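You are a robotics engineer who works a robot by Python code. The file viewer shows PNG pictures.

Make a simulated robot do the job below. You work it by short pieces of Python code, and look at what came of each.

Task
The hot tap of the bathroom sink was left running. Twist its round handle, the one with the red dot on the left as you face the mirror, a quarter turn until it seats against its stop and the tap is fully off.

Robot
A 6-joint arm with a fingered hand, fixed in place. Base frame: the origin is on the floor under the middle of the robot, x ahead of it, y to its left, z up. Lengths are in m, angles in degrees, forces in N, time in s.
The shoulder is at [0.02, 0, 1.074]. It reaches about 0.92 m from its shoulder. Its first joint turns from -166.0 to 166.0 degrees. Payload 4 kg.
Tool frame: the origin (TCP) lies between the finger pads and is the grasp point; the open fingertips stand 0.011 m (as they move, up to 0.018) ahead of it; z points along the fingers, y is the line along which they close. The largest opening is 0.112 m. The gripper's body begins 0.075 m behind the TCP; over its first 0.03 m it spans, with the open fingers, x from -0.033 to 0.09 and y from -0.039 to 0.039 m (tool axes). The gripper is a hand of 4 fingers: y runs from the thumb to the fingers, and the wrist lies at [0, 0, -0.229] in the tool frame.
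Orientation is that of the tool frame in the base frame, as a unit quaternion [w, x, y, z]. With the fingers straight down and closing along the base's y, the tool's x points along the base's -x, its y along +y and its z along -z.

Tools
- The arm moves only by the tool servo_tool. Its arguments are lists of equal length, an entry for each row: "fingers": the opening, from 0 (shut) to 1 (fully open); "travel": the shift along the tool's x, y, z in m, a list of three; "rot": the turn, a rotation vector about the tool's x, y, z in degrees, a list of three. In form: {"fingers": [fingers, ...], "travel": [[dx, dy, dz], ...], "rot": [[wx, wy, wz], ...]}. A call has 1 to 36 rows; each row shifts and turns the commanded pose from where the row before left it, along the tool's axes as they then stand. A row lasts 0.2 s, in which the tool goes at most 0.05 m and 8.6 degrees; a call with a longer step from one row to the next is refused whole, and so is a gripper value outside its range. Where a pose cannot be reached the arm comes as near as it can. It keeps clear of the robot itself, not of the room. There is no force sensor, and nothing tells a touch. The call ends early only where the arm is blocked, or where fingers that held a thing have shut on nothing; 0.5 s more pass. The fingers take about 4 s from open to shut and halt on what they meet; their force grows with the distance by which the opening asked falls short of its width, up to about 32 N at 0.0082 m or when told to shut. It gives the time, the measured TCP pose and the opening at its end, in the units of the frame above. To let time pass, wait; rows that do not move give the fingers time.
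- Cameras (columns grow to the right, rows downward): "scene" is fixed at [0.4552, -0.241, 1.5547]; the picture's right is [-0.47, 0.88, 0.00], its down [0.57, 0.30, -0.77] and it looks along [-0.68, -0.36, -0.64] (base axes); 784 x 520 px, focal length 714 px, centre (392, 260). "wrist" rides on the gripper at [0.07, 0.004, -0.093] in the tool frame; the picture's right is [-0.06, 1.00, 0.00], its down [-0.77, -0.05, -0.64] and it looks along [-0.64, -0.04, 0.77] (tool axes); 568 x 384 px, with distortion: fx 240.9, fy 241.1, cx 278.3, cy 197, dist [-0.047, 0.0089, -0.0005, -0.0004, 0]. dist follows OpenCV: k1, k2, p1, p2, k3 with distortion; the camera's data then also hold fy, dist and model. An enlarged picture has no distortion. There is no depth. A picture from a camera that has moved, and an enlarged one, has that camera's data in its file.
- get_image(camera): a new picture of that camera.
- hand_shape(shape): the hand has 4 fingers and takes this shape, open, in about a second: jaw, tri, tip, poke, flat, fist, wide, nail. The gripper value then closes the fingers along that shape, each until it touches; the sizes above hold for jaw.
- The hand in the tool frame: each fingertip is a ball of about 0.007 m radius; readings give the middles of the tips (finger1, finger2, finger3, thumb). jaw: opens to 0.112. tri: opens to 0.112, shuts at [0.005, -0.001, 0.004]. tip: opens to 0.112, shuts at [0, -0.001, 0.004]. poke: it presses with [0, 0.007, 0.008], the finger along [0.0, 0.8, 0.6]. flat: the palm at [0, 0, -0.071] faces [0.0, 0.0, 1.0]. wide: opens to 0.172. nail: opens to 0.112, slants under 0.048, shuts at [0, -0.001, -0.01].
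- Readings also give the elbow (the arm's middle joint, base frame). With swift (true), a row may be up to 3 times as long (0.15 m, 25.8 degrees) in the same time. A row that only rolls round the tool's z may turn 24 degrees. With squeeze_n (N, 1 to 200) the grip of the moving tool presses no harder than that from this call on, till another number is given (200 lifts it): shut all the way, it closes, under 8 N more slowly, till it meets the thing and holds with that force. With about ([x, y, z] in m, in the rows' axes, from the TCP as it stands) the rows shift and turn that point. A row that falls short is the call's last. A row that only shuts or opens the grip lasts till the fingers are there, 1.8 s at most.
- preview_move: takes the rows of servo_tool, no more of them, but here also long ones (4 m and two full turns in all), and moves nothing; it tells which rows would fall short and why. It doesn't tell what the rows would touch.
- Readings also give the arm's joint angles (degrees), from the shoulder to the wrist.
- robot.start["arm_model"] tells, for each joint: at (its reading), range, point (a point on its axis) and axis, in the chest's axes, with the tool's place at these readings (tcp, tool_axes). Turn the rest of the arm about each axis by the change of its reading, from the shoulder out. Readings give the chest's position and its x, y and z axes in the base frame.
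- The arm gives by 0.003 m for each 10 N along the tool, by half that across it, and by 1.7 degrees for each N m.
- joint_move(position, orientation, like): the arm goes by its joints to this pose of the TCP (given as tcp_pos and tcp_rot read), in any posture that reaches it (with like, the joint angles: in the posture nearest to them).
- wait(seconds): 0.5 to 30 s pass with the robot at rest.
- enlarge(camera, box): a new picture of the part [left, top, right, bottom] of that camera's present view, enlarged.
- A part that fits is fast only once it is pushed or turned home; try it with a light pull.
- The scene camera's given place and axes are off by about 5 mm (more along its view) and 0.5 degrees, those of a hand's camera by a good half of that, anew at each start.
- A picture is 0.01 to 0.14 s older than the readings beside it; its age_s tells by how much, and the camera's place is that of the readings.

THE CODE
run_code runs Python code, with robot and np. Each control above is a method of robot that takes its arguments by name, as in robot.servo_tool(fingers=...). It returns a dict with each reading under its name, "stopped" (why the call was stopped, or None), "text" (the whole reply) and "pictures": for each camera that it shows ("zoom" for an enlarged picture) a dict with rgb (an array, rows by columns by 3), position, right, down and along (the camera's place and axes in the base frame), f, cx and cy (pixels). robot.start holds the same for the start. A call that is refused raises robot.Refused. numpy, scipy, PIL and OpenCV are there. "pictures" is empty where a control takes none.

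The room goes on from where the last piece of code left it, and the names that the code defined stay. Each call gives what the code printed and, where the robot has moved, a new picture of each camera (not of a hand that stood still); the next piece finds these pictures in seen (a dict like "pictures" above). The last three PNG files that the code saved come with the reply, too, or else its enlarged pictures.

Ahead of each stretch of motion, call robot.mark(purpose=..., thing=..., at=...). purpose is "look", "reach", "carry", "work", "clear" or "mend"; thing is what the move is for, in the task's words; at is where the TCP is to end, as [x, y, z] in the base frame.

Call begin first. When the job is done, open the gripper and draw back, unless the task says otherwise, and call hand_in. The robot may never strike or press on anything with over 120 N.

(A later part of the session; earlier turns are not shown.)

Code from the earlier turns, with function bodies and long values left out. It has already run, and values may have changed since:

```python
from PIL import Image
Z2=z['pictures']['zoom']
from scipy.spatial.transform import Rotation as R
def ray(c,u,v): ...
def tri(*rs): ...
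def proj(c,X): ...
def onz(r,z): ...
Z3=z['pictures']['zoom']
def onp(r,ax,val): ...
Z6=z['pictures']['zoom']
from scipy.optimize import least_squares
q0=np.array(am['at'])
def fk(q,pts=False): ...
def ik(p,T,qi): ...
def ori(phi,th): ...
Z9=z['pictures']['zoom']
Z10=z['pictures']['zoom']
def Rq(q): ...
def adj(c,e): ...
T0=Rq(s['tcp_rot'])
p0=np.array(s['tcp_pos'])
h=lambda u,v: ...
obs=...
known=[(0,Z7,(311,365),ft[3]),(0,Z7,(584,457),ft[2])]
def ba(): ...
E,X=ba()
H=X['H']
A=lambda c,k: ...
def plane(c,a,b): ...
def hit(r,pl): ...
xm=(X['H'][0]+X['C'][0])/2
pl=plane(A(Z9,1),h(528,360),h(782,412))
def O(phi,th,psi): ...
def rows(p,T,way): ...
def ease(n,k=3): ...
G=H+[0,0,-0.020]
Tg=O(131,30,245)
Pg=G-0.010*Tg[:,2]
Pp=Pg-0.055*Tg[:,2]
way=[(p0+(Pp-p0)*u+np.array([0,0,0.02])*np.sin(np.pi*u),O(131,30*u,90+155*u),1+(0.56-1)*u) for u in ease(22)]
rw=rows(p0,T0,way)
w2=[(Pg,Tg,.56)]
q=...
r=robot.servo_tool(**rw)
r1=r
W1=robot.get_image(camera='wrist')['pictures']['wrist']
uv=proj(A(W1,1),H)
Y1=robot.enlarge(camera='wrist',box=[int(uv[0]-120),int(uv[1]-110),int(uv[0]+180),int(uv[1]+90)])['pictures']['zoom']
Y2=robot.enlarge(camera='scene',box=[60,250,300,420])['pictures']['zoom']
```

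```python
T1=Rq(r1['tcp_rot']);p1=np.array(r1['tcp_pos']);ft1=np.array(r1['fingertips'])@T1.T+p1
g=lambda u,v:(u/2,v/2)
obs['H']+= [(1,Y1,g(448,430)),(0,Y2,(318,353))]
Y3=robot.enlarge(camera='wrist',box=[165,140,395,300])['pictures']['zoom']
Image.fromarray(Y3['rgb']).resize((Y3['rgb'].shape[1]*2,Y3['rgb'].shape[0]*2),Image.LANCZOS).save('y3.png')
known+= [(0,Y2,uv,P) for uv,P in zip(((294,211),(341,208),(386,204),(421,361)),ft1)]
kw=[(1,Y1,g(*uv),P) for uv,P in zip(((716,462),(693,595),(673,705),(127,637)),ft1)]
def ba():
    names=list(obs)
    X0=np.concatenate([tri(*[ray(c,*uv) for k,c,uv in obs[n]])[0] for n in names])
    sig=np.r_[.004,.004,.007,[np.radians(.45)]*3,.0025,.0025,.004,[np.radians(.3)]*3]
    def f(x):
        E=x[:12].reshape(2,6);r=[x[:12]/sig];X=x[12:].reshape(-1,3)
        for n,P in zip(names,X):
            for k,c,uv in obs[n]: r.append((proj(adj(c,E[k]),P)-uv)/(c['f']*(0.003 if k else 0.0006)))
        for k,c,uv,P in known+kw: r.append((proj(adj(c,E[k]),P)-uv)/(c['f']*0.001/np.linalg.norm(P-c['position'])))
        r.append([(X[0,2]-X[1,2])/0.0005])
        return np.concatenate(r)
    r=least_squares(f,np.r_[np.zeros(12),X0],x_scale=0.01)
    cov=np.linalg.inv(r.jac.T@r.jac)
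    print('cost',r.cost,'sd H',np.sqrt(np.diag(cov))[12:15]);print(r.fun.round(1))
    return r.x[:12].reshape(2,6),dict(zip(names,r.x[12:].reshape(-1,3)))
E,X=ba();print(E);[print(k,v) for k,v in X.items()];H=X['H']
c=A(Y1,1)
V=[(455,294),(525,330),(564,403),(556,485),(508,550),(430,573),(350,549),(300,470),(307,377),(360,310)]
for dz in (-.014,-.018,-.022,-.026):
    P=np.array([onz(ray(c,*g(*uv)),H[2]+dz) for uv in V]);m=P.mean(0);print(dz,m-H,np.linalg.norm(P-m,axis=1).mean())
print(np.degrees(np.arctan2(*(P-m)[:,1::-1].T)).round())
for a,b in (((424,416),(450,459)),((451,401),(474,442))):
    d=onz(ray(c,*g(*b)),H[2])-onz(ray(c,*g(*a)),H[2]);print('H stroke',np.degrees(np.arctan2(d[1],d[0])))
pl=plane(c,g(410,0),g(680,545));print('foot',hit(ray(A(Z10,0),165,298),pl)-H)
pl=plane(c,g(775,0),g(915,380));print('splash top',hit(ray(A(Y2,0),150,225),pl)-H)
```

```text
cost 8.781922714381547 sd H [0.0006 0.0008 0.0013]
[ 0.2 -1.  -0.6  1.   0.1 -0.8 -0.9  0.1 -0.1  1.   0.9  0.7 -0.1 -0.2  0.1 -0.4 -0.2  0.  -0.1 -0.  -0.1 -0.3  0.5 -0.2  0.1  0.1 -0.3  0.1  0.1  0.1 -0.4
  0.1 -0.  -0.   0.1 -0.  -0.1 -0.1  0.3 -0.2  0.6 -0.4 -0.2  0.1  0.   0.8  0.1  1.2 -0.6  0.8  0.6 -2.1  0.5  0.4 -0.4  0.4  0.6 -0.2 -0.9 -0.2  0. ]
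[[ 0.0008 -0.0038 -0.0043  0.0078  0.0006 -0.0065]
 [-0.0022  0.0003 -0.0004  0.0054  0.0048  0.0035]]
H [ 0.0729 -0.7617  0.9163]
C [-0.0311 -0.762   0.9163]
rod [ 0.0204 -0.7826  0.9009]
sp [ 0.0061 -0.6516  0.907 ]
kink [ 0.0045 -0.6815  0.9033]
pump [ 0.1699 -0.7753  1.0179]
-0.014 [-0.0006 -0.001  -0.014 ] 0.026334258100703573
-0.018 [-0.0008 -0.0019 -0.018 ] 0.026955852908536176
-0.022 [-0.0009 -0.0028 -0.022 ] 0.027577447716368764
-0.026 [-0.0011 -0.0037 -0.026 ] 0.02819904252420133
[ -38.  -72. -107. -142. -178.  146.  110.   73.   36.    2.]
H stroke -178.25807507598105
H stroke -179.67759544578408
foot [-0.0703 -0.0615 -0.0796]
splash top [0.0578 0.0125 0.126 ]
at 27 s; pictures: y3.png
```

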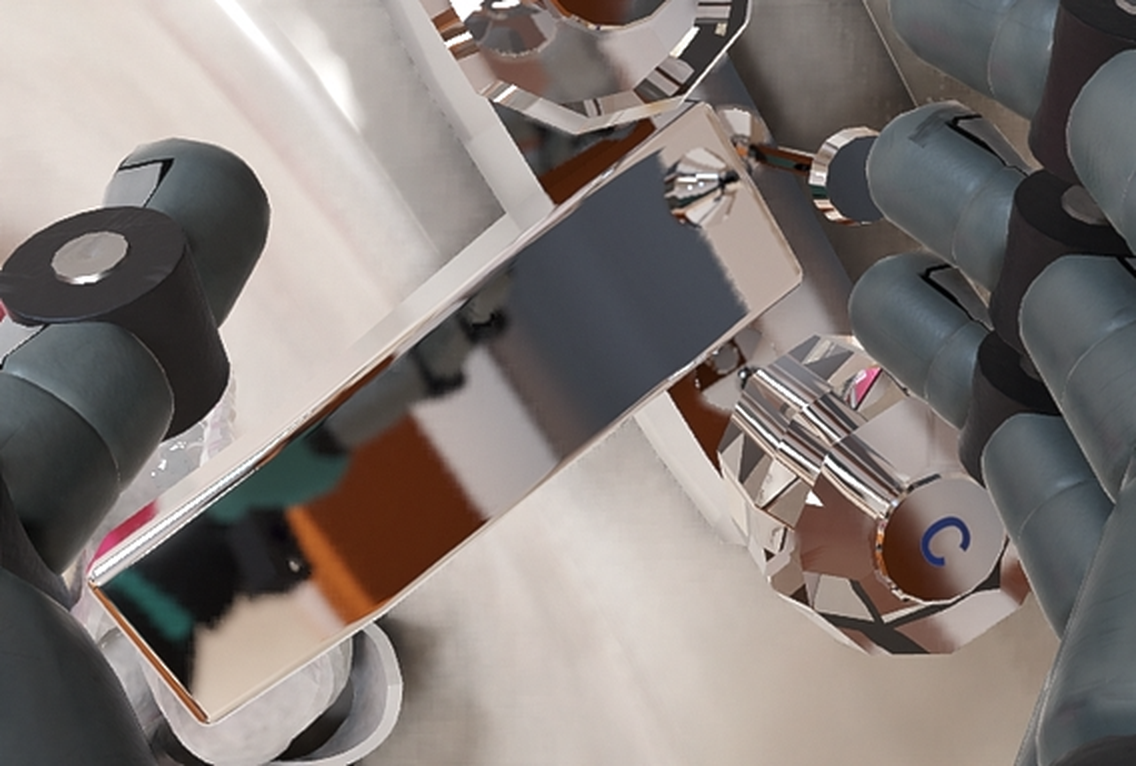

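```python
obs['C']+=[(1,Y3,g(945,541))];obs['sp']+=[(1,Y3,g(213,720))];obs['rod']+=[(1,Y3,g(866,179))]
obs['sp2']=[(1,Y3,g(92,581)),(0,Z10,(566,438))]
E,X=ba();print(E);[print(k,v) for k,v in X.items()];H=X['H']
for n,a,b in (('f1 dip',(Y1,g(869,470)),(282,166)),('f1 pip',(Y1,g(1053,636)),(306,111)),('t dip',(Y1,g(48,668)),(422,330)),('t pip',(W1,(132,245)),(456,295))):
    P,e=tri(ray(A(a[0],1),*a[1]),ray(A(Y2,0),*b));print(n,T1.T@(P-p1),e)
xm=(X['H'][0]+X['C'][0])/2
for z in (0.87,0.875,0.88):
    print('spout back',z,onz(ray(A(Y3,1),*g(708,103)),z)-[xm,H[1],0],onz(ray(A(Y3,1),*g(803,278)),z)-[xm,H[1],0])
pl=plane(A(Y3,1),g(803,278),g(380,608))
for uv in ((282,266),(350,279),(420,293),(480,305),(545,318)):
    P=hit(ray(A(Z10,0),*uv),pl);P[0]=2*xm-P[0];print('spout edge hot side rel',P-H)
for y in (-0.812,-0.816,-0.82):
    print(y,'foot z',onp(ray(A(Y1,1),*g(545,272)),1,y),onp(ray(A(Z10,0),165,298),1,y),'top',onp(ray(A(Y1,1),*g(915,380)),1,y),onp(ray(A(Y2,0),150,228),1,y))
```

```text
cost 10.843116365647864 sd H [0.0005 0.0007 0.0011]
[ 0.3 -0.7 -0.6  1.2  0.1 -0.8 -0.8  0.1  0.2  1.2  0.5  0.5 -0.1 -0.2  0.4 -0.1 -0.   0.1 -0.   0.   0.3 -0.9  0.3 -0.2 -0.4 -0.7 -0.3  0.1 -0.4 -0.1 -0.2
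  0.3 -0.2  0.5 -0.3  0.1  0.2  0.4 -0.  -0.   0.1 -0.  -0.1 -0.1  0.3 -0.2 -0.1 -0.5  0.4 -0.4  0.5 -0.3 -0.2  0.1  0.   1.   0.1  1.5 -0.6  1.1  0.5 -1.9
  0.9  0.3 -0.1  0.6  0.9  0.1 -1.3 -0.1 -0. ]
[[ 0.001  -0.0029 -0.0042  0.0092  0.0004 -0.0063]
 [-0.0019  0.0002  0.0007  0.0061  0.0026  0.0027]]
H [ 0.0729 -0.7616  0.9168]
C [-0.0317 -0.7621  0.9168]
rod [ 0.02   -0.7833  0.9006]
sp [ 0.0059 -0.652   0.9068]
kink [ 0.0042 -0.6817  0.9032]
pump [ 0.1697 -0.7755  1.0177]
sp2 [ 0.0352 -0.6512  0.9066]
f1 dip [ 0.0274  0.0461 -0.0127] [0.0002751002616076624, 0.0002751002616076853]
f1 pip [ 0.0239  0.0519 -0.0362] [0.00011203697953845325, 0.00011203697953844567]
t dip [ 0.0088 -0.042  -0.0142] [0.00023958153729759782, 0.00023958153729758218]
t pip [ 0.0094 -0.0496 -0.0414] [0.00011706668654755566, 0.00011706668654758254]
spout back 0.87 [ 0.0175 -0.013   0.87  ] [-0.0212 -0.0126  0.87  ]
spout back 0.875 [ 0.0186 -0.0118  0.875 ] [-0.0192 -0.0114  0.875 ]
spout back 0.88 [ 0.0196 -0.0105  0.88  ] [-0.0172 -0.0102  0.88  ]
spout edge hot side rel [-0.0317 -0.0149 -0.0458]
spout edge hot side rel [-0.0335  0.0115 -0.0359]
spout edge hot side rel [-0.035   0.0374 -0.0267]
spout edge hot side rel [-0.0363  0.0589 -0.019 ]
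spout edge hot side rel [-0.0376  0.0815 -0.011 ]
-0.812 foot z [ 0.0892 -0.812   0.8636] [ 0.0112 -0.812   0.8511] top [ 0.0469 -0.812   0.9586] [ 0.091  -0.812   0.9774]
-0.816 foot z [ 0.0897 -0.816   0.8541] [ 0.0081 -0.816   0.8461] top [ 0.0455 -0.816   0.9535] [ 0.0884 -0.816   0.9733]
-0.82 foot z [ 0.0901 -0.82    0.8446] [ 0.005  -0.82    0.8412] top [ 0.044  -0.82    0.9483] [ 0.0859 -0.82    0.9693]
at 27 s; pictures: none, as the robot has not moved
```

```python
def balls(w,wrap):
    d=(0.063-w)/2;out=[]
    for x,ex in ((0.019,wrap),(0,0),(-0.019,wrap)):
        dd=d+ex;J=np.array([[x,.0378-dd,.0055,.007],[x*.95,.046-.75*dd,-.0127,.0095],[x*.85,.052-.4*dd,-.036,.010]])
        out+=[J[i]+(J[i+1]-J[i])*t for i in (0,1) for t in np.linspace(0,1,5)]
    J=np.array([[0,-.0406+d,.003,.0075],[0,-.042+.75*d,-.014,.0095],[0,-.05+.4*d,-.041,.01]])
    out+=[J[i]+(J[i+1]-J[i])*t for i in (0,1) for t in np.linspace(0,1,5)]
    return np.array(out)
rodP=np.array([X['rod']+[.0072*np.cos(a),.0072*np.sin(a),-dz] for a in np.linspace(0,6.28,24) for dz in (0,.004)])
spP=np.array([H+[dx,dy,-.0400+.356*dy] for dy in np.linspace(-.012,.085,50) for dx in np.linspace(-.0335-.04*max(dy,0),-.07,15)])
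def clr(P,B,w,wrap):
    b=balls(w,wrap);Q=b[:,:3]@B.T+P
    f=lambda S:(np.linalg.norm(Q[:,None]-S[None],axis=2).min(1)-b[:,3]).min()
    return np.array([f(rodP),f(spP),(Q[:,1]-b[:,3]+0.817).min()])*1000
off=np.array([0,-0.001,0.0045])
for th,ph0,ph1,ps0,dz in ((30,131,57,245,.020),(30,131,57,248,.019),(28,129,59,248,.019),(26,126,62,248,.019),(26,126,62,245,.019)):
    G=H-[0,0,dz];B=O(ph0,th,ps0);P=G-B@off
    print(th,ps0,dz,'open',clr(P,B,.063,0).round(1),'ik',ik(P,B,q)[0].round(),'tips z',((balls(.052,.003)[[0,10,20,30],:3]@B.T+P)[:,2]-H[2]))
    cs=[]
    for a in np.linspace(0,ph0-ph1,15):
        B=O(ph0-a,th,ps0-a);cs.append(clr(G-B@off,B,.052,.003))
    print('  turn',np.min(cs,0).round(1),'ik',ik(G-B@off,B,q)[0].round())
    cs=[]
    for a in np.linspace(ph0-ph1,105,6):
        B=O(ph1,th,ps0-a);cs.append(clr(G-B@off,B,.052,.003))
    print('  roll',np.min(cs,0).round(1),'release',clr(G-B@off,B,.064,0).round(1))
```

```text
30 245 0.02 open [ 1.8 20.5  5.8] ik [ 96.  75.   0.  30. -33.  48.  49.] tips z [-0.006  -0.0141 -0.0234 -0.0256]
  turn [ 0.9  3.3 11.3] ik [77. 74.  0. 32. 32. 47. 84.]
  roll [12.7  3.7 27.1] release [21.4  1.6 23.3]
30 248 0.019 open [ 4.4 23.2  5.9] ik [ 96.  75.   0.  30. -33.  48.  46.] tips z [-0.0045 -0.0123 -0.0215 -0.0254]
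  turn [ 2.4  4.9 11.5] ik [77. 74.  0. 32. 32. 47. 80.]
  roll [13.2  4.2 28.3] release [19.7  3.4 24.7]
28 248 0.019 open [ 5.  23.6  5.4] ik [ 95.  75.   0.  28. -31.  51.  46.] tips z [-0.0052 -0.0123 -0.0208 -0.0254]
  turn [ 2.9  5.4 11. ] ik [77. 74.  0. 31. 30. 50. 77.]
  roll [12.2  4.1 28.4] release [19.2  2.8 24.8]
26 248 0.019 open [ 5.7 24.3  5. ] ik [ 94.  75.   0.  28. -28.  53.  44.] tips z [-0.0058 -0.0122 -0.0199 -0.0256]
  turn [ 3.5  6.7 10.6] ik [79. 74.  0. 30. 27. 52. 73.]
  roll [11.   3.7 28.5] release [18.6  2.2 24.9]
26 245 0.019 open [ 3.3 22.6  5. ] ik [ 94.  75.   0.  28. -28.  53.  47.] tips z [-0.0062 -0.0128 -0.0207 -0.0249]
  turn [ 2.9  5.6 10.5] ik [79. 74.  0. 30. 27. 52. 76.]
  roll [11.1  3.8 27.2] release [20.6  1.5 23.5]
at 27 s; pictures: none, as the robot has not moved
```

```python
def pose(r): return np.array(r['tcp_pos']),Rq(r['tcp_rot'])
def slerp(A_,B_,u): return A_@R.from_rotvec(R.from_matrix(A_.T@B_).as_rotvec()*u).as_matrix()
def look():
    Y=robot.enlarge(camera='wrist',box=[160,105,420,280])['pictures']['zoom']
    Image.fromarray(Y['rgb']).resize((Y['rgb'].shape[1]*2,Y['rgb'].shape[0]*2),Image.LANCZOS).save('w.png')
    S=robot.enlarge(camera='scene',box=[50,290,320,480])['pictures']['zoom']
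    Image.fromarray(S['rgb']).save('s.png');return Y,S
G=H-[0,0,0.019];TH=27;Tg=O(126,TH,249);Pg=G-Tg@off
p,T=pose(r)
r=robot.servo_tool(**rows(p,T,[(p+(Pg-p)*u,slerp(T,Tg,min(1,u*1.6)),0.56) for u in ease(6,2)]));print(r['text'])
p,T=pose(r);print(p-Pg,np.degrees(R.from_matrix(T@Tg.T).as_rotvec()))
Y,S=look();print(proj(A(Y,1),H)*2)
```

```text
clock: 31.5
tcp_pos: [0.0689, -0.761, 0.8991]
tcp_rot: [0.162, 0.956, -0.177, 0.169]
width: 0.0631
shape: jaw
fingertips: [[0.0193, 0.0381, 0.0057], [-0.0002, 0.0372, 0.0056], [-0.0192, 0.0378, 0.0053], [0.0006, -0.0406, 0.003]]
joint angles: [94.0, 74.3, 0.0, 30.8, -27.2, 50.2, 41.7]
elbow: [-0.0055, -0.3807, 1.1423]
joints allow a turn about the tool's z of: [130.0, -220.0]
chest position: [0.0002, -0.0001, 1.0751]
chest axes: [[1.0, 0.0, 0.0], [0.0, 1.0, 0.0], [0.0, 0.0, 1.0]]
[-0.0024 -0.0002 -0.0029] [-0.1419  0.0653 -0.0114]
[541.893  360.5171]
at 33 s; pictures: scene, wrist, w.png, s.png
```

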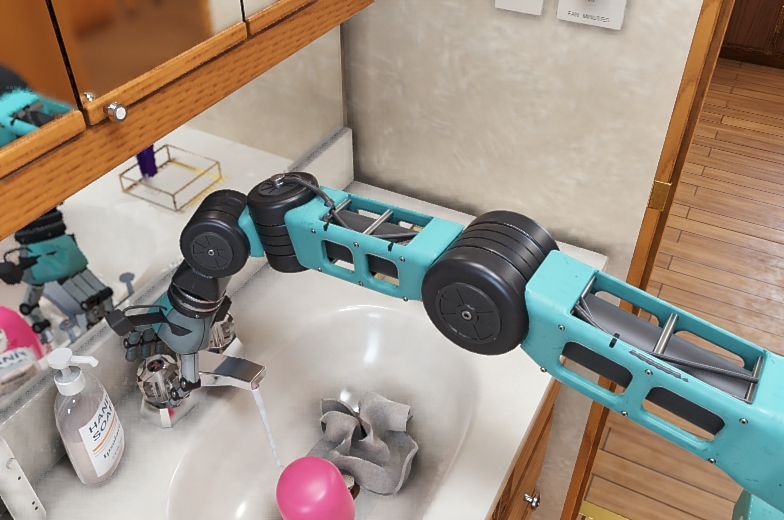

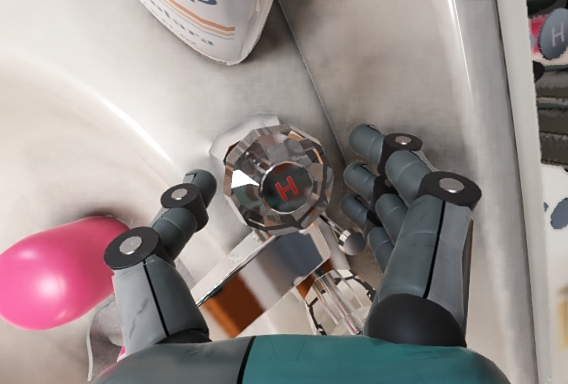

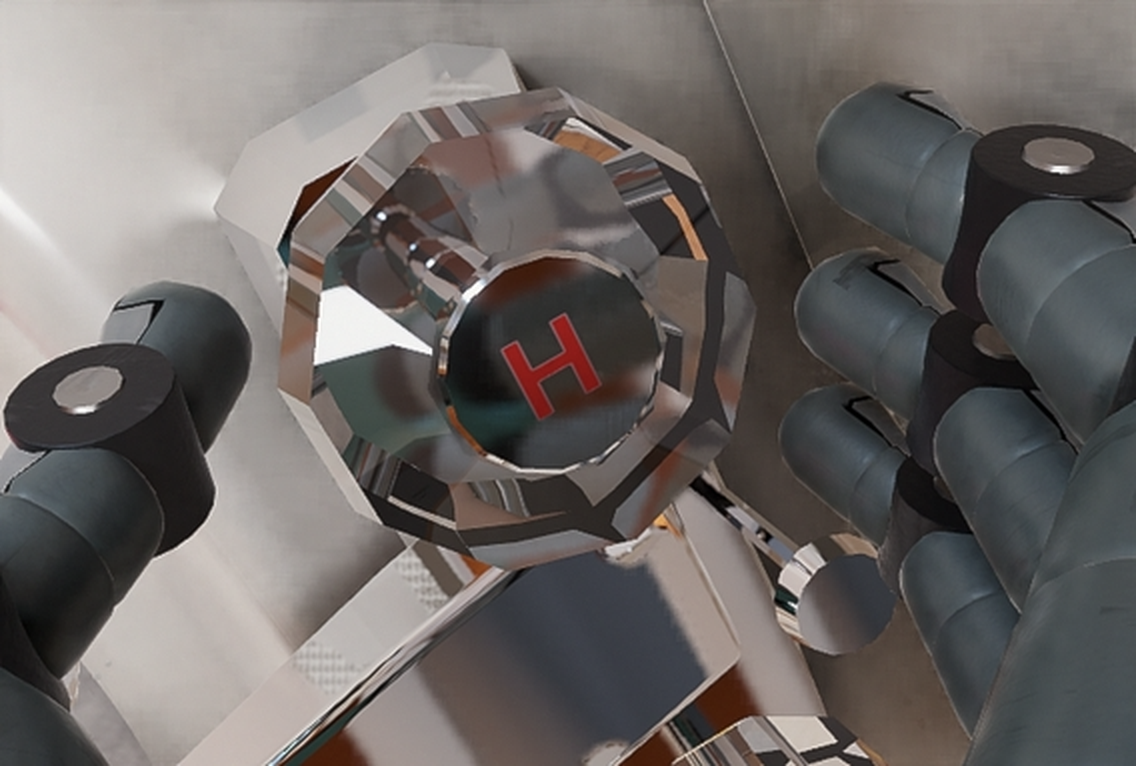

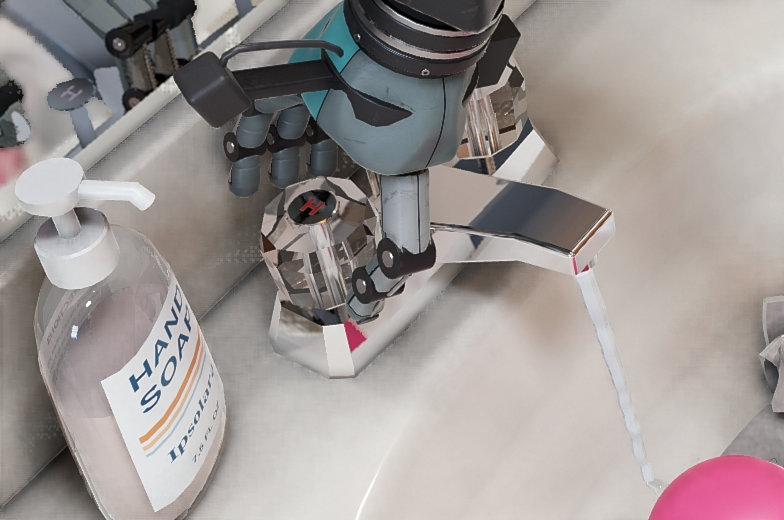

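```python
Y4,S4=Y,S
print(tri(ray(A(Y4,1),*g(551,366)),ray(A(S4,0),312,207)),H)
ftn=np.array(r['fingertips'])@T.T+p
print([proj(A(S4,0),P).round() for P in ftn])
print([(2*proj(A(Y4,1),P)).round() for P in ftn])
c=A(Y4,1)
V=[(560,87),(690,162),(754,297),(733,440),(632,545),(490,566),(357,513),(279,388),(292,235),(408,113)]
for dz in (-.012,-.016,-.02):
    P=np.array([onz(ray(c,*g(*uv)),H[2]+dz) for uv in V]);m=P.mean(0);print(dz,m-H,np.linalg.norm(P-m,axis=1).mean())
def hang(c,pairs):
    for a,b in pairs:
        d=onz(ray(c,*g(*b)),H[2])-onz(ray(c,*g(*a)),H[2]);print('H stroke',np.degrees(np.arctan2(d[1],d[0]))%360)
hang(c,(((509,345),(546,416)),((558,318),(594,389))))
```

```text
(array([ 0.0719, -0.7624,  0.9154]), [0.00042726955180528157, 0.0004272695518051754]) [ 0.0729 -0.7616  0.9168]
[array([246., 182.]), array([287., 175.]), array([324., 165.]), array([366., 302.])]
[array([870., 157.]), array([836., 313.]), array([821., 438.]), array([163., 356.])]
-0.012 [-0.0014 -0.0009 -0.012 ] 0.026377136901322158
-0.016 [-0.0027 -0.0013 -0.016 ] 0.027388446977384684
-0.02 [-0.0039 -0.0018 -0.02  ] 0.028399757053447224
H stroke 179.55950431056144
H stroke 180.0044444216793
at 33 s; pictures: none, as the robot has not moved
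```

```python
H=np.array([0.0721,-0.7622,0.916]);G=H-[0,0,0.019]
d=T.T@(G-T@off-p);print(d)
r=robot.servo_tool(fingers=[0.52,0,0],travel=[d.tolist(),[0,0,0],[0,0,0]],rot=[[0,0,0]]*3,squeeze_n=15);print(r['text'])
p,T=pose(r);Y,S=look();print(proj(A(Y,1),H)*2)
```

```text
[ 0.0024  0.0003 -0.0013]
clock: 38.5
tcp_pos: [0.0707, -0.762, 0.9026]
tcp_rot: [0.163, 0.956, -0.176, 0.17]
width: 0.0367
shape: jaw
fingertips: [[0.019, 0.0172, 0.0051], [-0.0007, 0.0268, 0.0054], [-0.0193, 0.0204, 0.0052], [-0.0006, -0.0303, 0.0034]]
joint angles: [94.0, 74.3, 0.0, 30.2, -27.5, 50.6, 42.0]
elbow: [-0.0065, -0.3805, 1.1443]
joints allow a turn about the tool's z of: [130.0, -210.0]
chest position: [0.0002, -0.0001, 1.0751]
chest axes: [[1.0, 0.0, 0.0], [0.0, 1.0, 0.0], [0.0, 0.0, 1.0]]
[553.5461 376.5291]
at 40 s; pictures: scene, wrist, w.png, s.png
```

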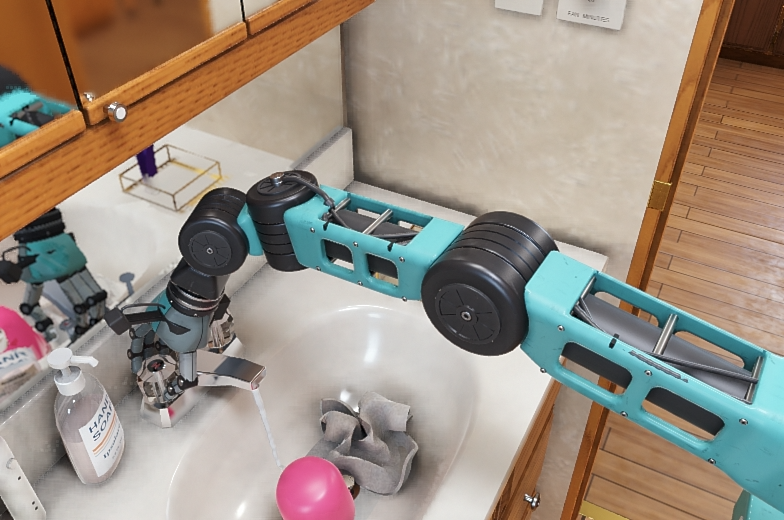

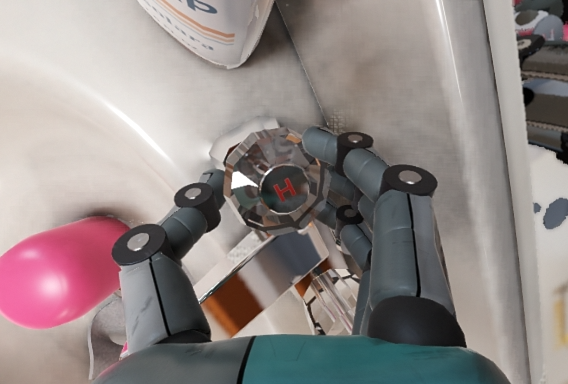

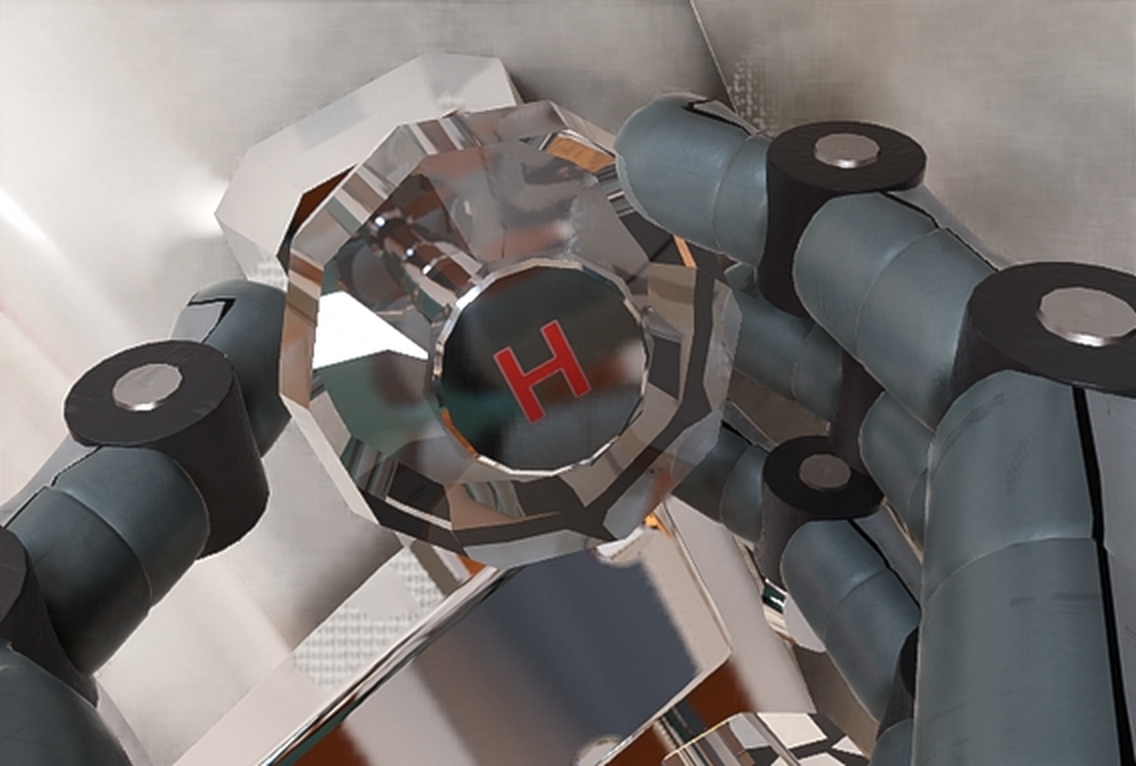

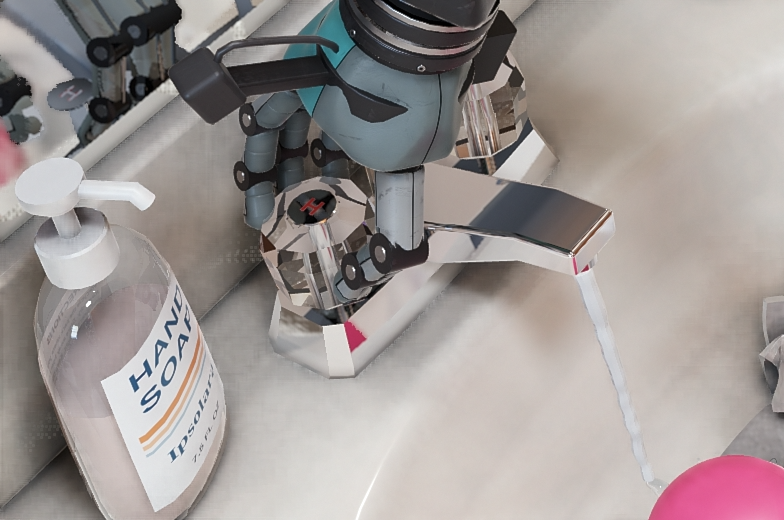

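```python
Hn,e=tri(ray(A(Y,1),*g(543,372)),ray(A(S,0),312,207));print(Hn,e)
Hn=onz(ray(A(Y,1),*g(543,372)),0.9165)
ab=T.T@(Hn-[0,0,0.019]-p);print(ab)
axt=T.T@np.array([0,0,-1.]);Tgrip=T.copy()
Bend=O(62,TH,249-97)
robot.mark(purpose='work',thing='hot tap handle',at=(G-Bend@ab).tolist())
st=[3,5,5,5,4]
r=robot.servo_tool(fingers=[0]*len(st),travel=[[0,0,0]]*len(st),rot=[(axt*a).tolist() for a in st],about=ab.tolist());print(r['text'])
p,T=pose(r);print(np.degrees(R.from_matrix(T@Tgrip.T).as_rotvec()),p+T@ab)
Y,S=look()
```

```text
[ 0.0733 -0.7614  0.9168] [7.146060565026559e-05, 7.146060565021856e-05]
[ 0.0001 -0.0028  0.005 ]
clock: 41.9
tcp_pos: [0.0699, -0.7615, 0.9026]
tcp_rot: [0.192, 0.905, -0.355, 0.133]
width: 0.0365
shape: jaw
fingertips: [[0.019, 0.0172, 0.0051], [0.0004, 0.0282, 0.0041], [-0.0193, 0.0204, 0.0052], [-0.0006, -0.0303, 0.0034]]
joint angles: [88.5, 66.4, 0.0, 47.9, -6.9, 39.0, 49.9]
elbow: [0.0311, -0.3713, 1.1951]
joints allow a turn about the tool's z of: [120.0, -220.0]
chest position: [0.0002, -0.0003, 1.0751]
chest axes: [[1.0, 0.0, 0.0], [0.0, 1.0, 0.0002], [0.0, -0.0002, 1.0]]
[  0.1043   0.3031 -22.0296] [ 0.0725 -0.7619  0.8975]
at 43 s; pictures: scene, wrist, w.png, s.png
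```

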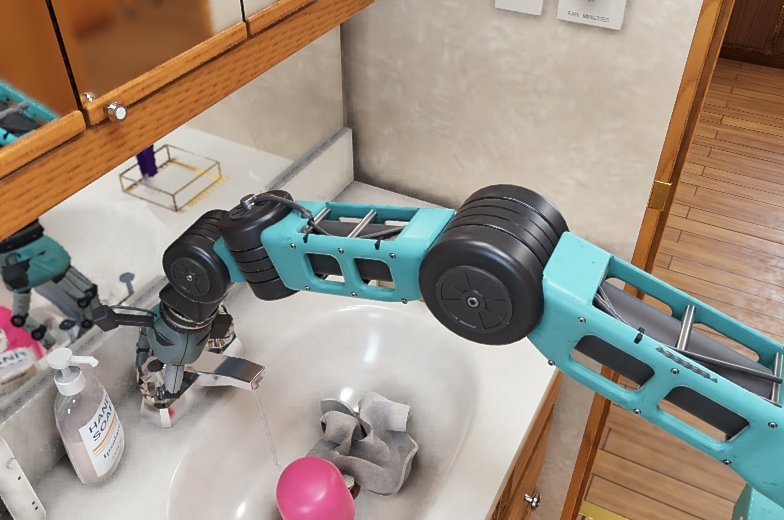

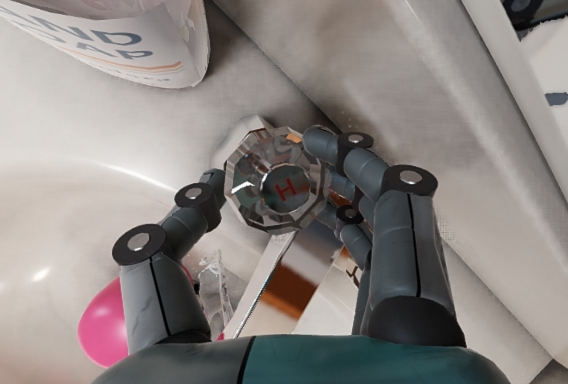

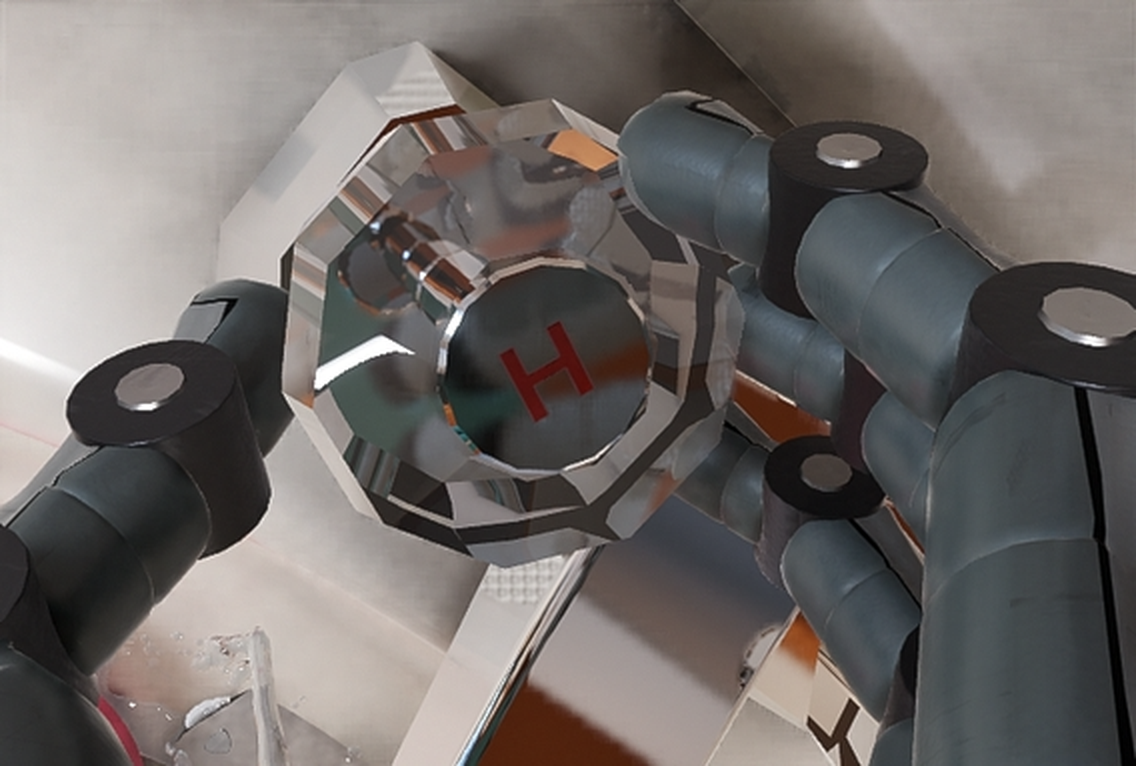

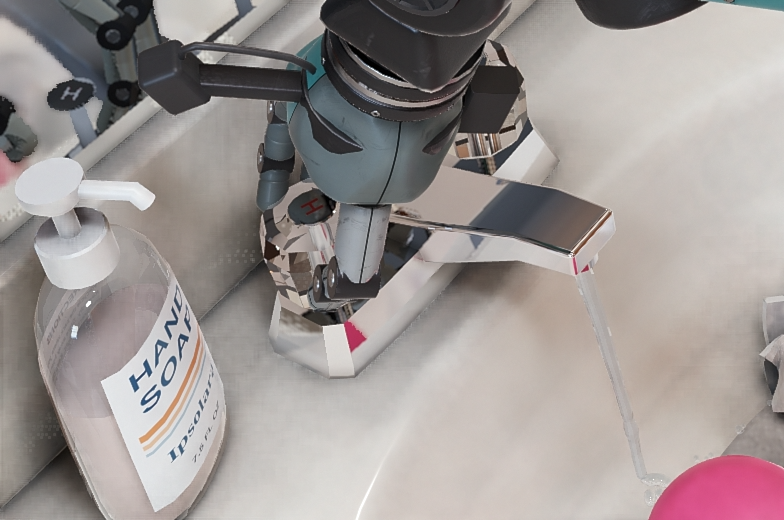

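```python
Y5=Y
st=[4,7,7,7,7,7,7,7,6,5,4,3,2.5,2]
Bs=[];a=22
for d_ in st:
    a+=d_
    if a<=54: ph,th=126-a,27
    else:
        u=min(1,(a-54)/30);ph=72-15*(2*u-u*u);th=27+4*u
    Bs.append(O(ph,th,249-a))
B0=O(104,27,227);rot=[];tw=22;Bp=B0
for B in Bs:
    rot.append(np.degrees(R.from_matrix(Bp.T@B).as_rotvec()).tolist());tw-=np.degrees(R.from_matrix(B@Bp.T).as_rotvec())[2];Bp=B
    Gm=np.array([0.0728,-0.7617,0.8975]);qq,e=ik(Gm-B@ab,B,q)
    print(round(tw,1),qq.round(),round(e,1),clr(Gm-B@ab,B,.043,.005).round(1))
args=dict(fingers=[0]*len(rot),travel=[[0,0,0]]*len(rot),rot=rot,about=ab.tolist())
pv=robot.preview_move(**args)['text'];print(pv)
if 'every row is in reach' in pv:
    r=robot.servo_tool(**args);print(r['text'])
    p,T=pose(r);print(np.degrees(R.from_matrix(T@Bs[-1].T).as_rotvec()),p+T@ab)
    Y,S=look()
```

```text
26.0 [88. 66.  0. 49. -4. 38. 53.] 0.0 [ 9.4 12.7 18.8]
33.0 [86. 66.  0. 49.  1. 38. 58.] 0.0 [12.7 11.4 21. ]
40.0 [84. 66.  0. 49.  6. 38. 62.] 0.0 [12.9 10.1 22.4]
47.0 [83. 67.  0. 47. 11. 40. 67.] 0.0 [13.2  9.  24.2]
54.0 [81. 68.  0. 43. 16. 43. 70.] 0.0 [14.4  8.  26.3]
60.9 [79. 70.  0. 41. 22. 44. 74.] 0.0 [16.2  7.4 29. ]
67.6 [78. 71.  0. 38. 26. 45. 78.] 0.0 [17.8  6.9 31.9]
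74.1 [77. 73.  0. 35. 30. 46. 82.] 0.0 [16.7  6.9 35.2]
79.4 [77. 73.  0. 35. 31. 45. 88.] 0.0 [16.3  7.6 38.1]
83.8 [77. 72.  0. 36. 31. 44. 93.] 0.0 [16.1  8.2 39.7]
87.2 [77. 72.  0. 36. 31. 44. 97.] 0.0 [16.1  8.8 38.1]
89.8 [ 77.  72.   0.  37.  31.  44. 100.] 0.0 [16.4  9.3 36.9]
91.9 [ 77.  72.   0.  37.  31.  44. 103.] 0.0 [16.7  9.7 36. ]
93.6 [ 77.  72.   0.  37.  31.  44. 105.] 0.0 [17.  10.  35.2]
every row is in reach
fingertips at the last pose, as now bent (base frame): [[0.048, -0.766, 0.908], [0.047, -0.747, 0.9], [0.061, -0.736, 0.889], [0.098, -0.775, 0.898]]
clock: 49.4
tcp_pos: [0.0712, -0.7584, 0.9033]
tcp_rot: [-0.247, -0.5, 0.822, -0.112]
width: 0.0384
shape: jaw
fingertips: [[0.0192, 0.0155, 0.0039], [0.0001, 0.028, 0.0054], [-0.0193, 0.0183, 0.0051], [0.0002, -0.0321, 0.003]]
joint angles: [76.1, 73.2, 0.0, 34.4, 33.4, 45.0, 101.6]
elbow: [0.1139, -0.3706, 1.1493]
joints allow a turn about the tool's z of: [70.0, -270.0]
chest position: [0.0001, -0.0001, 1.0751]
chest axes: [[1.0, 0.0, 0.0001], [0.0, 1.0, 0.0], [-0.0001, 0.0, 1.0]]
[0.2921 1.313  0.7712] [ 0.0721 -0.762   0.8989]
at 51 s; pictures: scene, wrist, w.png, s.png
```

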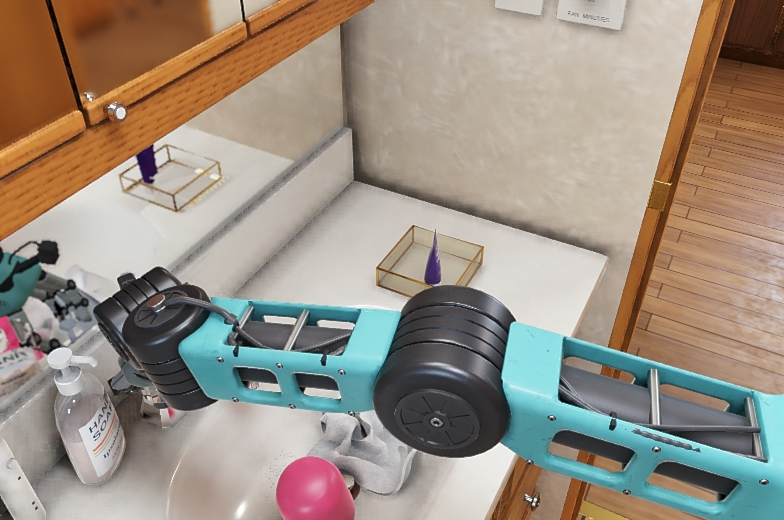

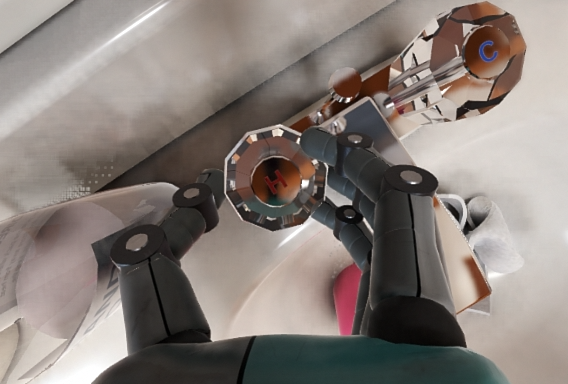

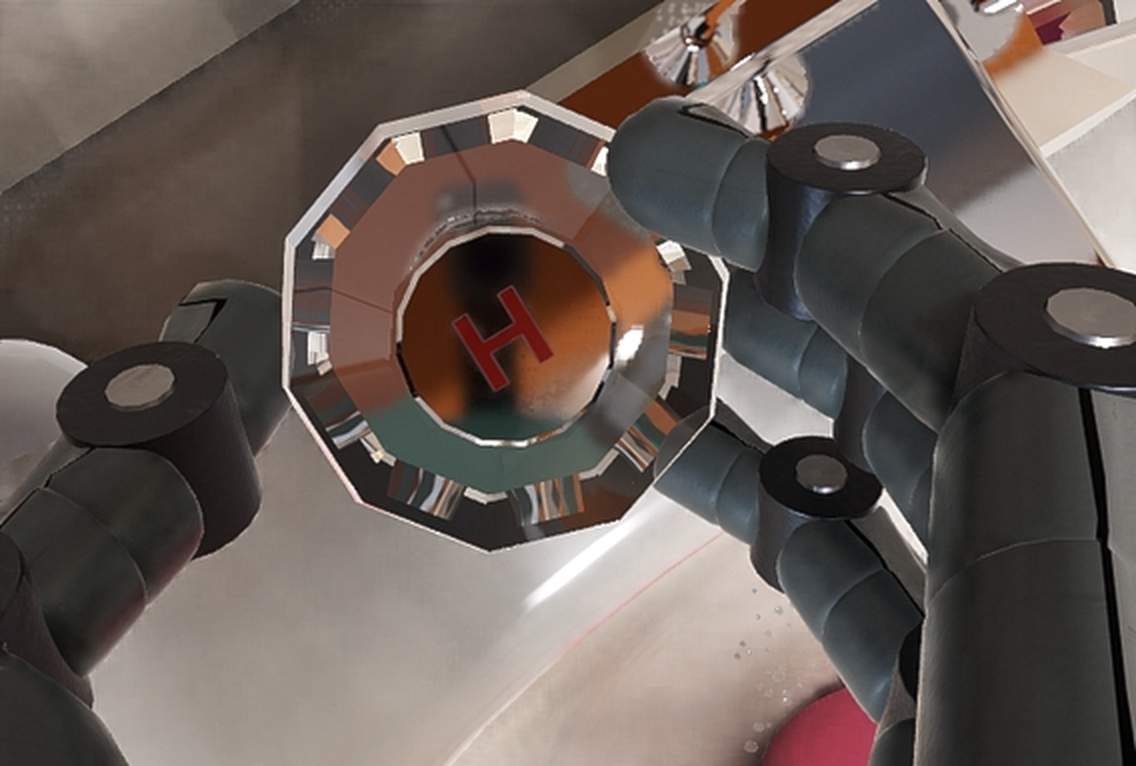

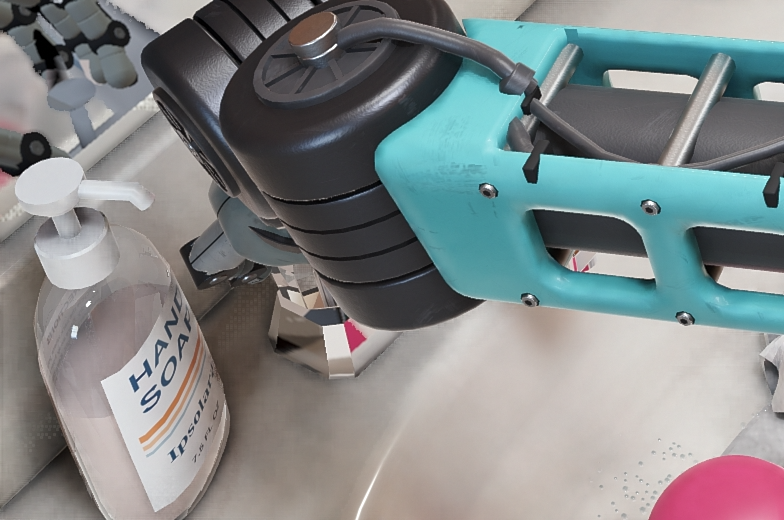

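```python
Y6=Y;c=A(Y6,1)
hang(c,(((461,319),(502,386)),((506,290),(546,358))))
def vang(c,V):
    P=np.array([onz(ray(c,*g(*uv)),H[2]-0.012) for uv in V])[:,:2];z=P[:,0]+1j*P[:,1]
    a=np.degrees(np.angle(z-(H[0]+1j*H[1])));k=np.round((a-a[0])/36)
    M=np.c_[np.ones(len(z)),np.exp(1j*np.radians(36*k))];x=np.linalg.lstsq(M,z,rcond=None)[0]
    return x[0],abs(x[1]),np.degrees(np.angle(x[1]))
print(vang(A(Y4,1),[(560,87),(690,162),(754,297),(733,440),(632,545),(490,566),(357,513),(279,388),(292,235),(408,113)]))
print(vang(A(Y5,1),[(553,99),(745,305),(723,444),(499,568),(359,515),(281,391),(295,243),(407,123)]))
print(vang(c,[(525,90),(728,265),(715,412),(622,521),(489,551),(358,505),(284,387),(285,239),(378,125)]))
```

```text
H stroke 89.52138054152861
H stroke 88.92941324298766
(np.complex128(0.07126082219200308-0.7625233427050622j), np.float64(0.026565213911647387), np.float64(-36.41286156016301))
(np.complex128(0.07178409823352168-0.7627673144785561j), np.float64(0.02707976786935984), np.float64(-58.44318851752459))
(np.complex128(0.07127415026085698-0.7621922748530646j), np.float64(0.026042887401724918), np.float64(-125.53471116020027))
at 51 s; pictures: none, as the robot has not moved
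```

```python
Tb=T.copy()
r=robot.servo_tool(fingers=[0]*2,travel=[[0,0,0]]*2,rot=[[0,0,2.5],[0,0,2.5]],about=ab.tolist());print(r['text'])
p,T=pose(r);print(np.degrees(R.from_matrix(T@Tb.T).as_rotvec()),p+T@ab)
Y,S=look()
```

```text
clock: 54.5
tcp_pos: [0.0728, -0.758, 0.9052]
tcp_rot: [-0.241, -0.462, 0.844, -0.127]
width: 0.0372
shape: jaw
fingertips: [[0.0191, 0.0158, 0.0058], [0.0001, 0.028, 0.0054], [-0.0189, 0.0194, 0.0061], [-0.0004, -0.0338, 0.0034]]
joint angles: [76.3, 72.5, 0.0, 35.9, 32.4, 44.1, 107.9]
elbow: [0.1093, -0.3707, 1.1595]
joints allow a turn about the tool's z of: [60.0, -280.0]
chest position: [0.0001, 0.0, 1.0751]
chest axes: [[1.0, 0.0, 0.0001], [0.0, 1.0, -0.0001], [-0.0001, 0.0001, 1.0]]
[-1.8637 -2.5369 -4.3416] [ 0.0737 -0.7618  0.901 ]
at 56 s; pictures: scene, wrist, w.png, s.png
```

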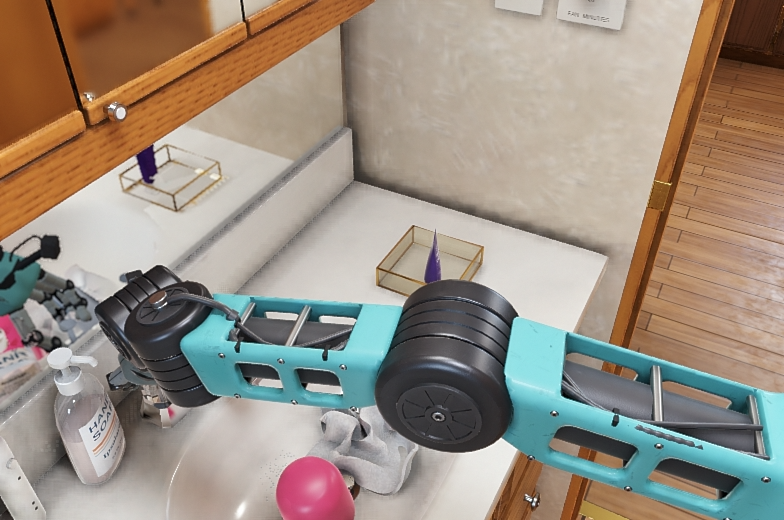

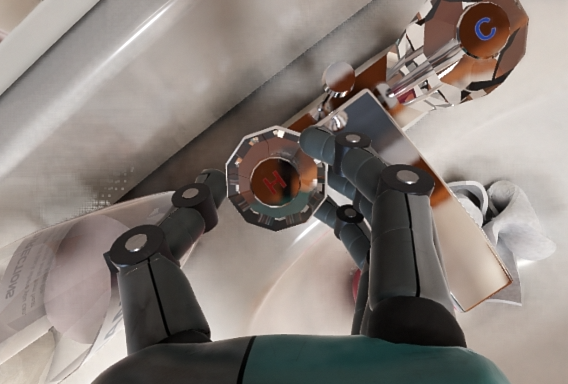

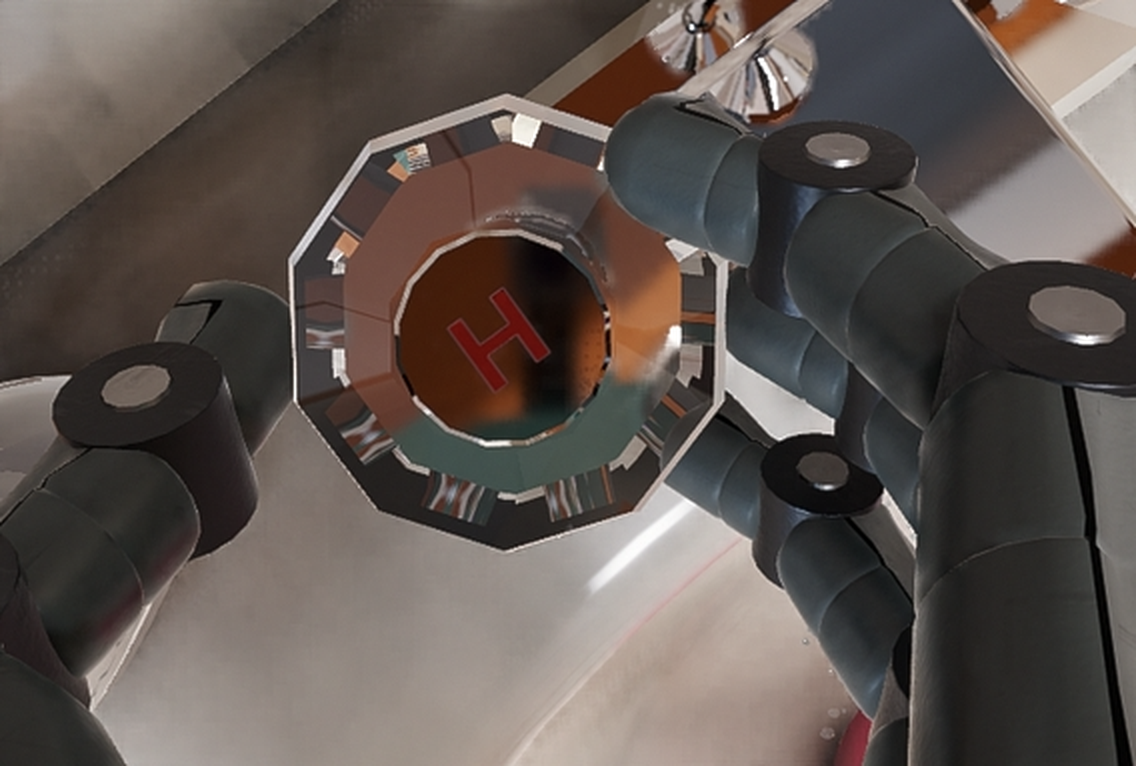

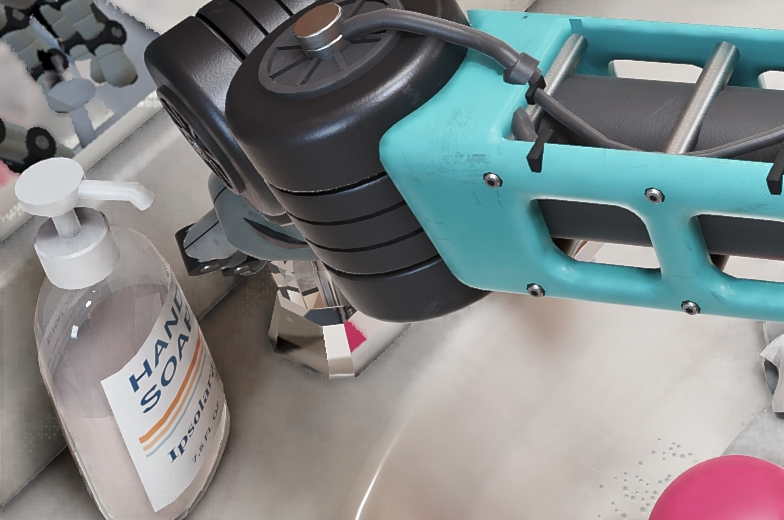

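```python
Y7=Y;c=A(Y7,1)
print(vang(c,[(507,93),(724,398),(638,511),(508,552),(376,512),(292,402),(288,259),(370,140)]))
noz=onz(ray(A(Z6,0),250,110),1.008);print('nozzle',noz)
soap=[X['pump']+(noz-X['pump'])*t for t in np.linspace(0,1,10)]
for z in np.linspace(0.85,0.96,12):
    for a in np.linspace(0,6.28,30):
        v=R.from_euler('z',25,degrees=True).apply([.037*np.cos(a),.022*np.sin(a),0]);soap.append([X['pump'][0]+v[0],X['pump'][1]+v[1],z])
soap=np.array(soap)
D=np.array([[0,0,.008],[0,0,.022],[-.002,.004,.04],[-.009,.018,.06],[-.02,.042,.082],[-.033,.074,.104],[-.046,.108,.126],[-.059,.142,.148],[-.068,.168,.164],[-.072,.18,.172]])
for d_ in np.r_[np.zeros((1,3)),D]:
    b=balls(.063,0);Q=b[:,:3]@T.T+p+d_
    rad=np.linalg.norm(Q[:,:2]-H[:2],axis=1)-.0265;hz=np.maximum(0,Q[:,2]-H[2])
    kn=(np.hypot(np.maximum(rad,0),hz)-b[:,3]).min()
    body=min(np.linalg.norm(soap-(p+d_-T[:,2]*t),axis=1).min() for t in (.08,.1,.12,.15))-.04
    print(d_,'soap',round((np.linalg.norm(Q[:,None]-soap[None],axis=2).min(1)-b[:,3]).min(),4),round(body,4),'knob',round(kn,4),clr(p+d_,T,.063,0).round(1))
out=rows(p,T,[(p,T,.56)]+[(p+d_,T,.56 if i<5 else min(1,.56+.09*(i-4))) for i,d_ in enumerate(D)])
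print(robot.preview_move(**out)['text'])
```

```text
(np.complex128(0.0713565788933896-0.763419250085716j), np.float64(0.026099758829992426), np.float64(-126.09261242211977))
nozzle [ 0.1532 -0.7447  1.008 ]
[0. 0. 0.] soap 0.0036 0.0201 knob 0.005 [19.5  3.  28.2]
[0.    0.    0.008] soap 0.0038 0.0205 knob 0.005 [23.5  6.6 28.2]
[0.    0.    0.022] soap 0.0037 0.0199 knob 0.0075 [33.4 17.5 28.2]
[-0.002  0.004  0.04 ] soap 0.0138 0.0248 knob 0.0188 [50.3 31.8 32.2]
[-0.009  0.018  0.06 ] soap 0.0267 0.0413 knob 0.0388 [74.  45.  46.2]
[-0.02   0.042  0.082] soap 0.0423 0.0707 knob 0.0608 [103.   59.3  70.2]
[-0.033  0.074  0.104] soap 0.0759 0.1087 knob 0.0872 [128.5  84.1 102.2]
[-0.046  0.108  0.126] soap 0.1116 0.1492 knob 0.1214 [161.  116.2 136.2]
[-0.059  0.142  0.148] soap 0.1479 0.1905 knob 0.1593 [197.  141.  170.2]
[-0.068  0.168  0.164] soap 0.1767 0.2215 knob 0.1888 [225.5 163.9 196.2]
[-0.072  0.18   0.172] soap 0.1904 0.2361 knob 0.2031 [239.4 176.  208.2]
every row is in reach
fingertips at the last pose, as now bent (base frame): [[-0.024, -0.584, 1.079], [-0.025, -0.564, 1.069], [-0.01, -0.556, 1.058], [0.026, -0.597, 1.071]]
at 59 s; pictures: scene, wrist
```

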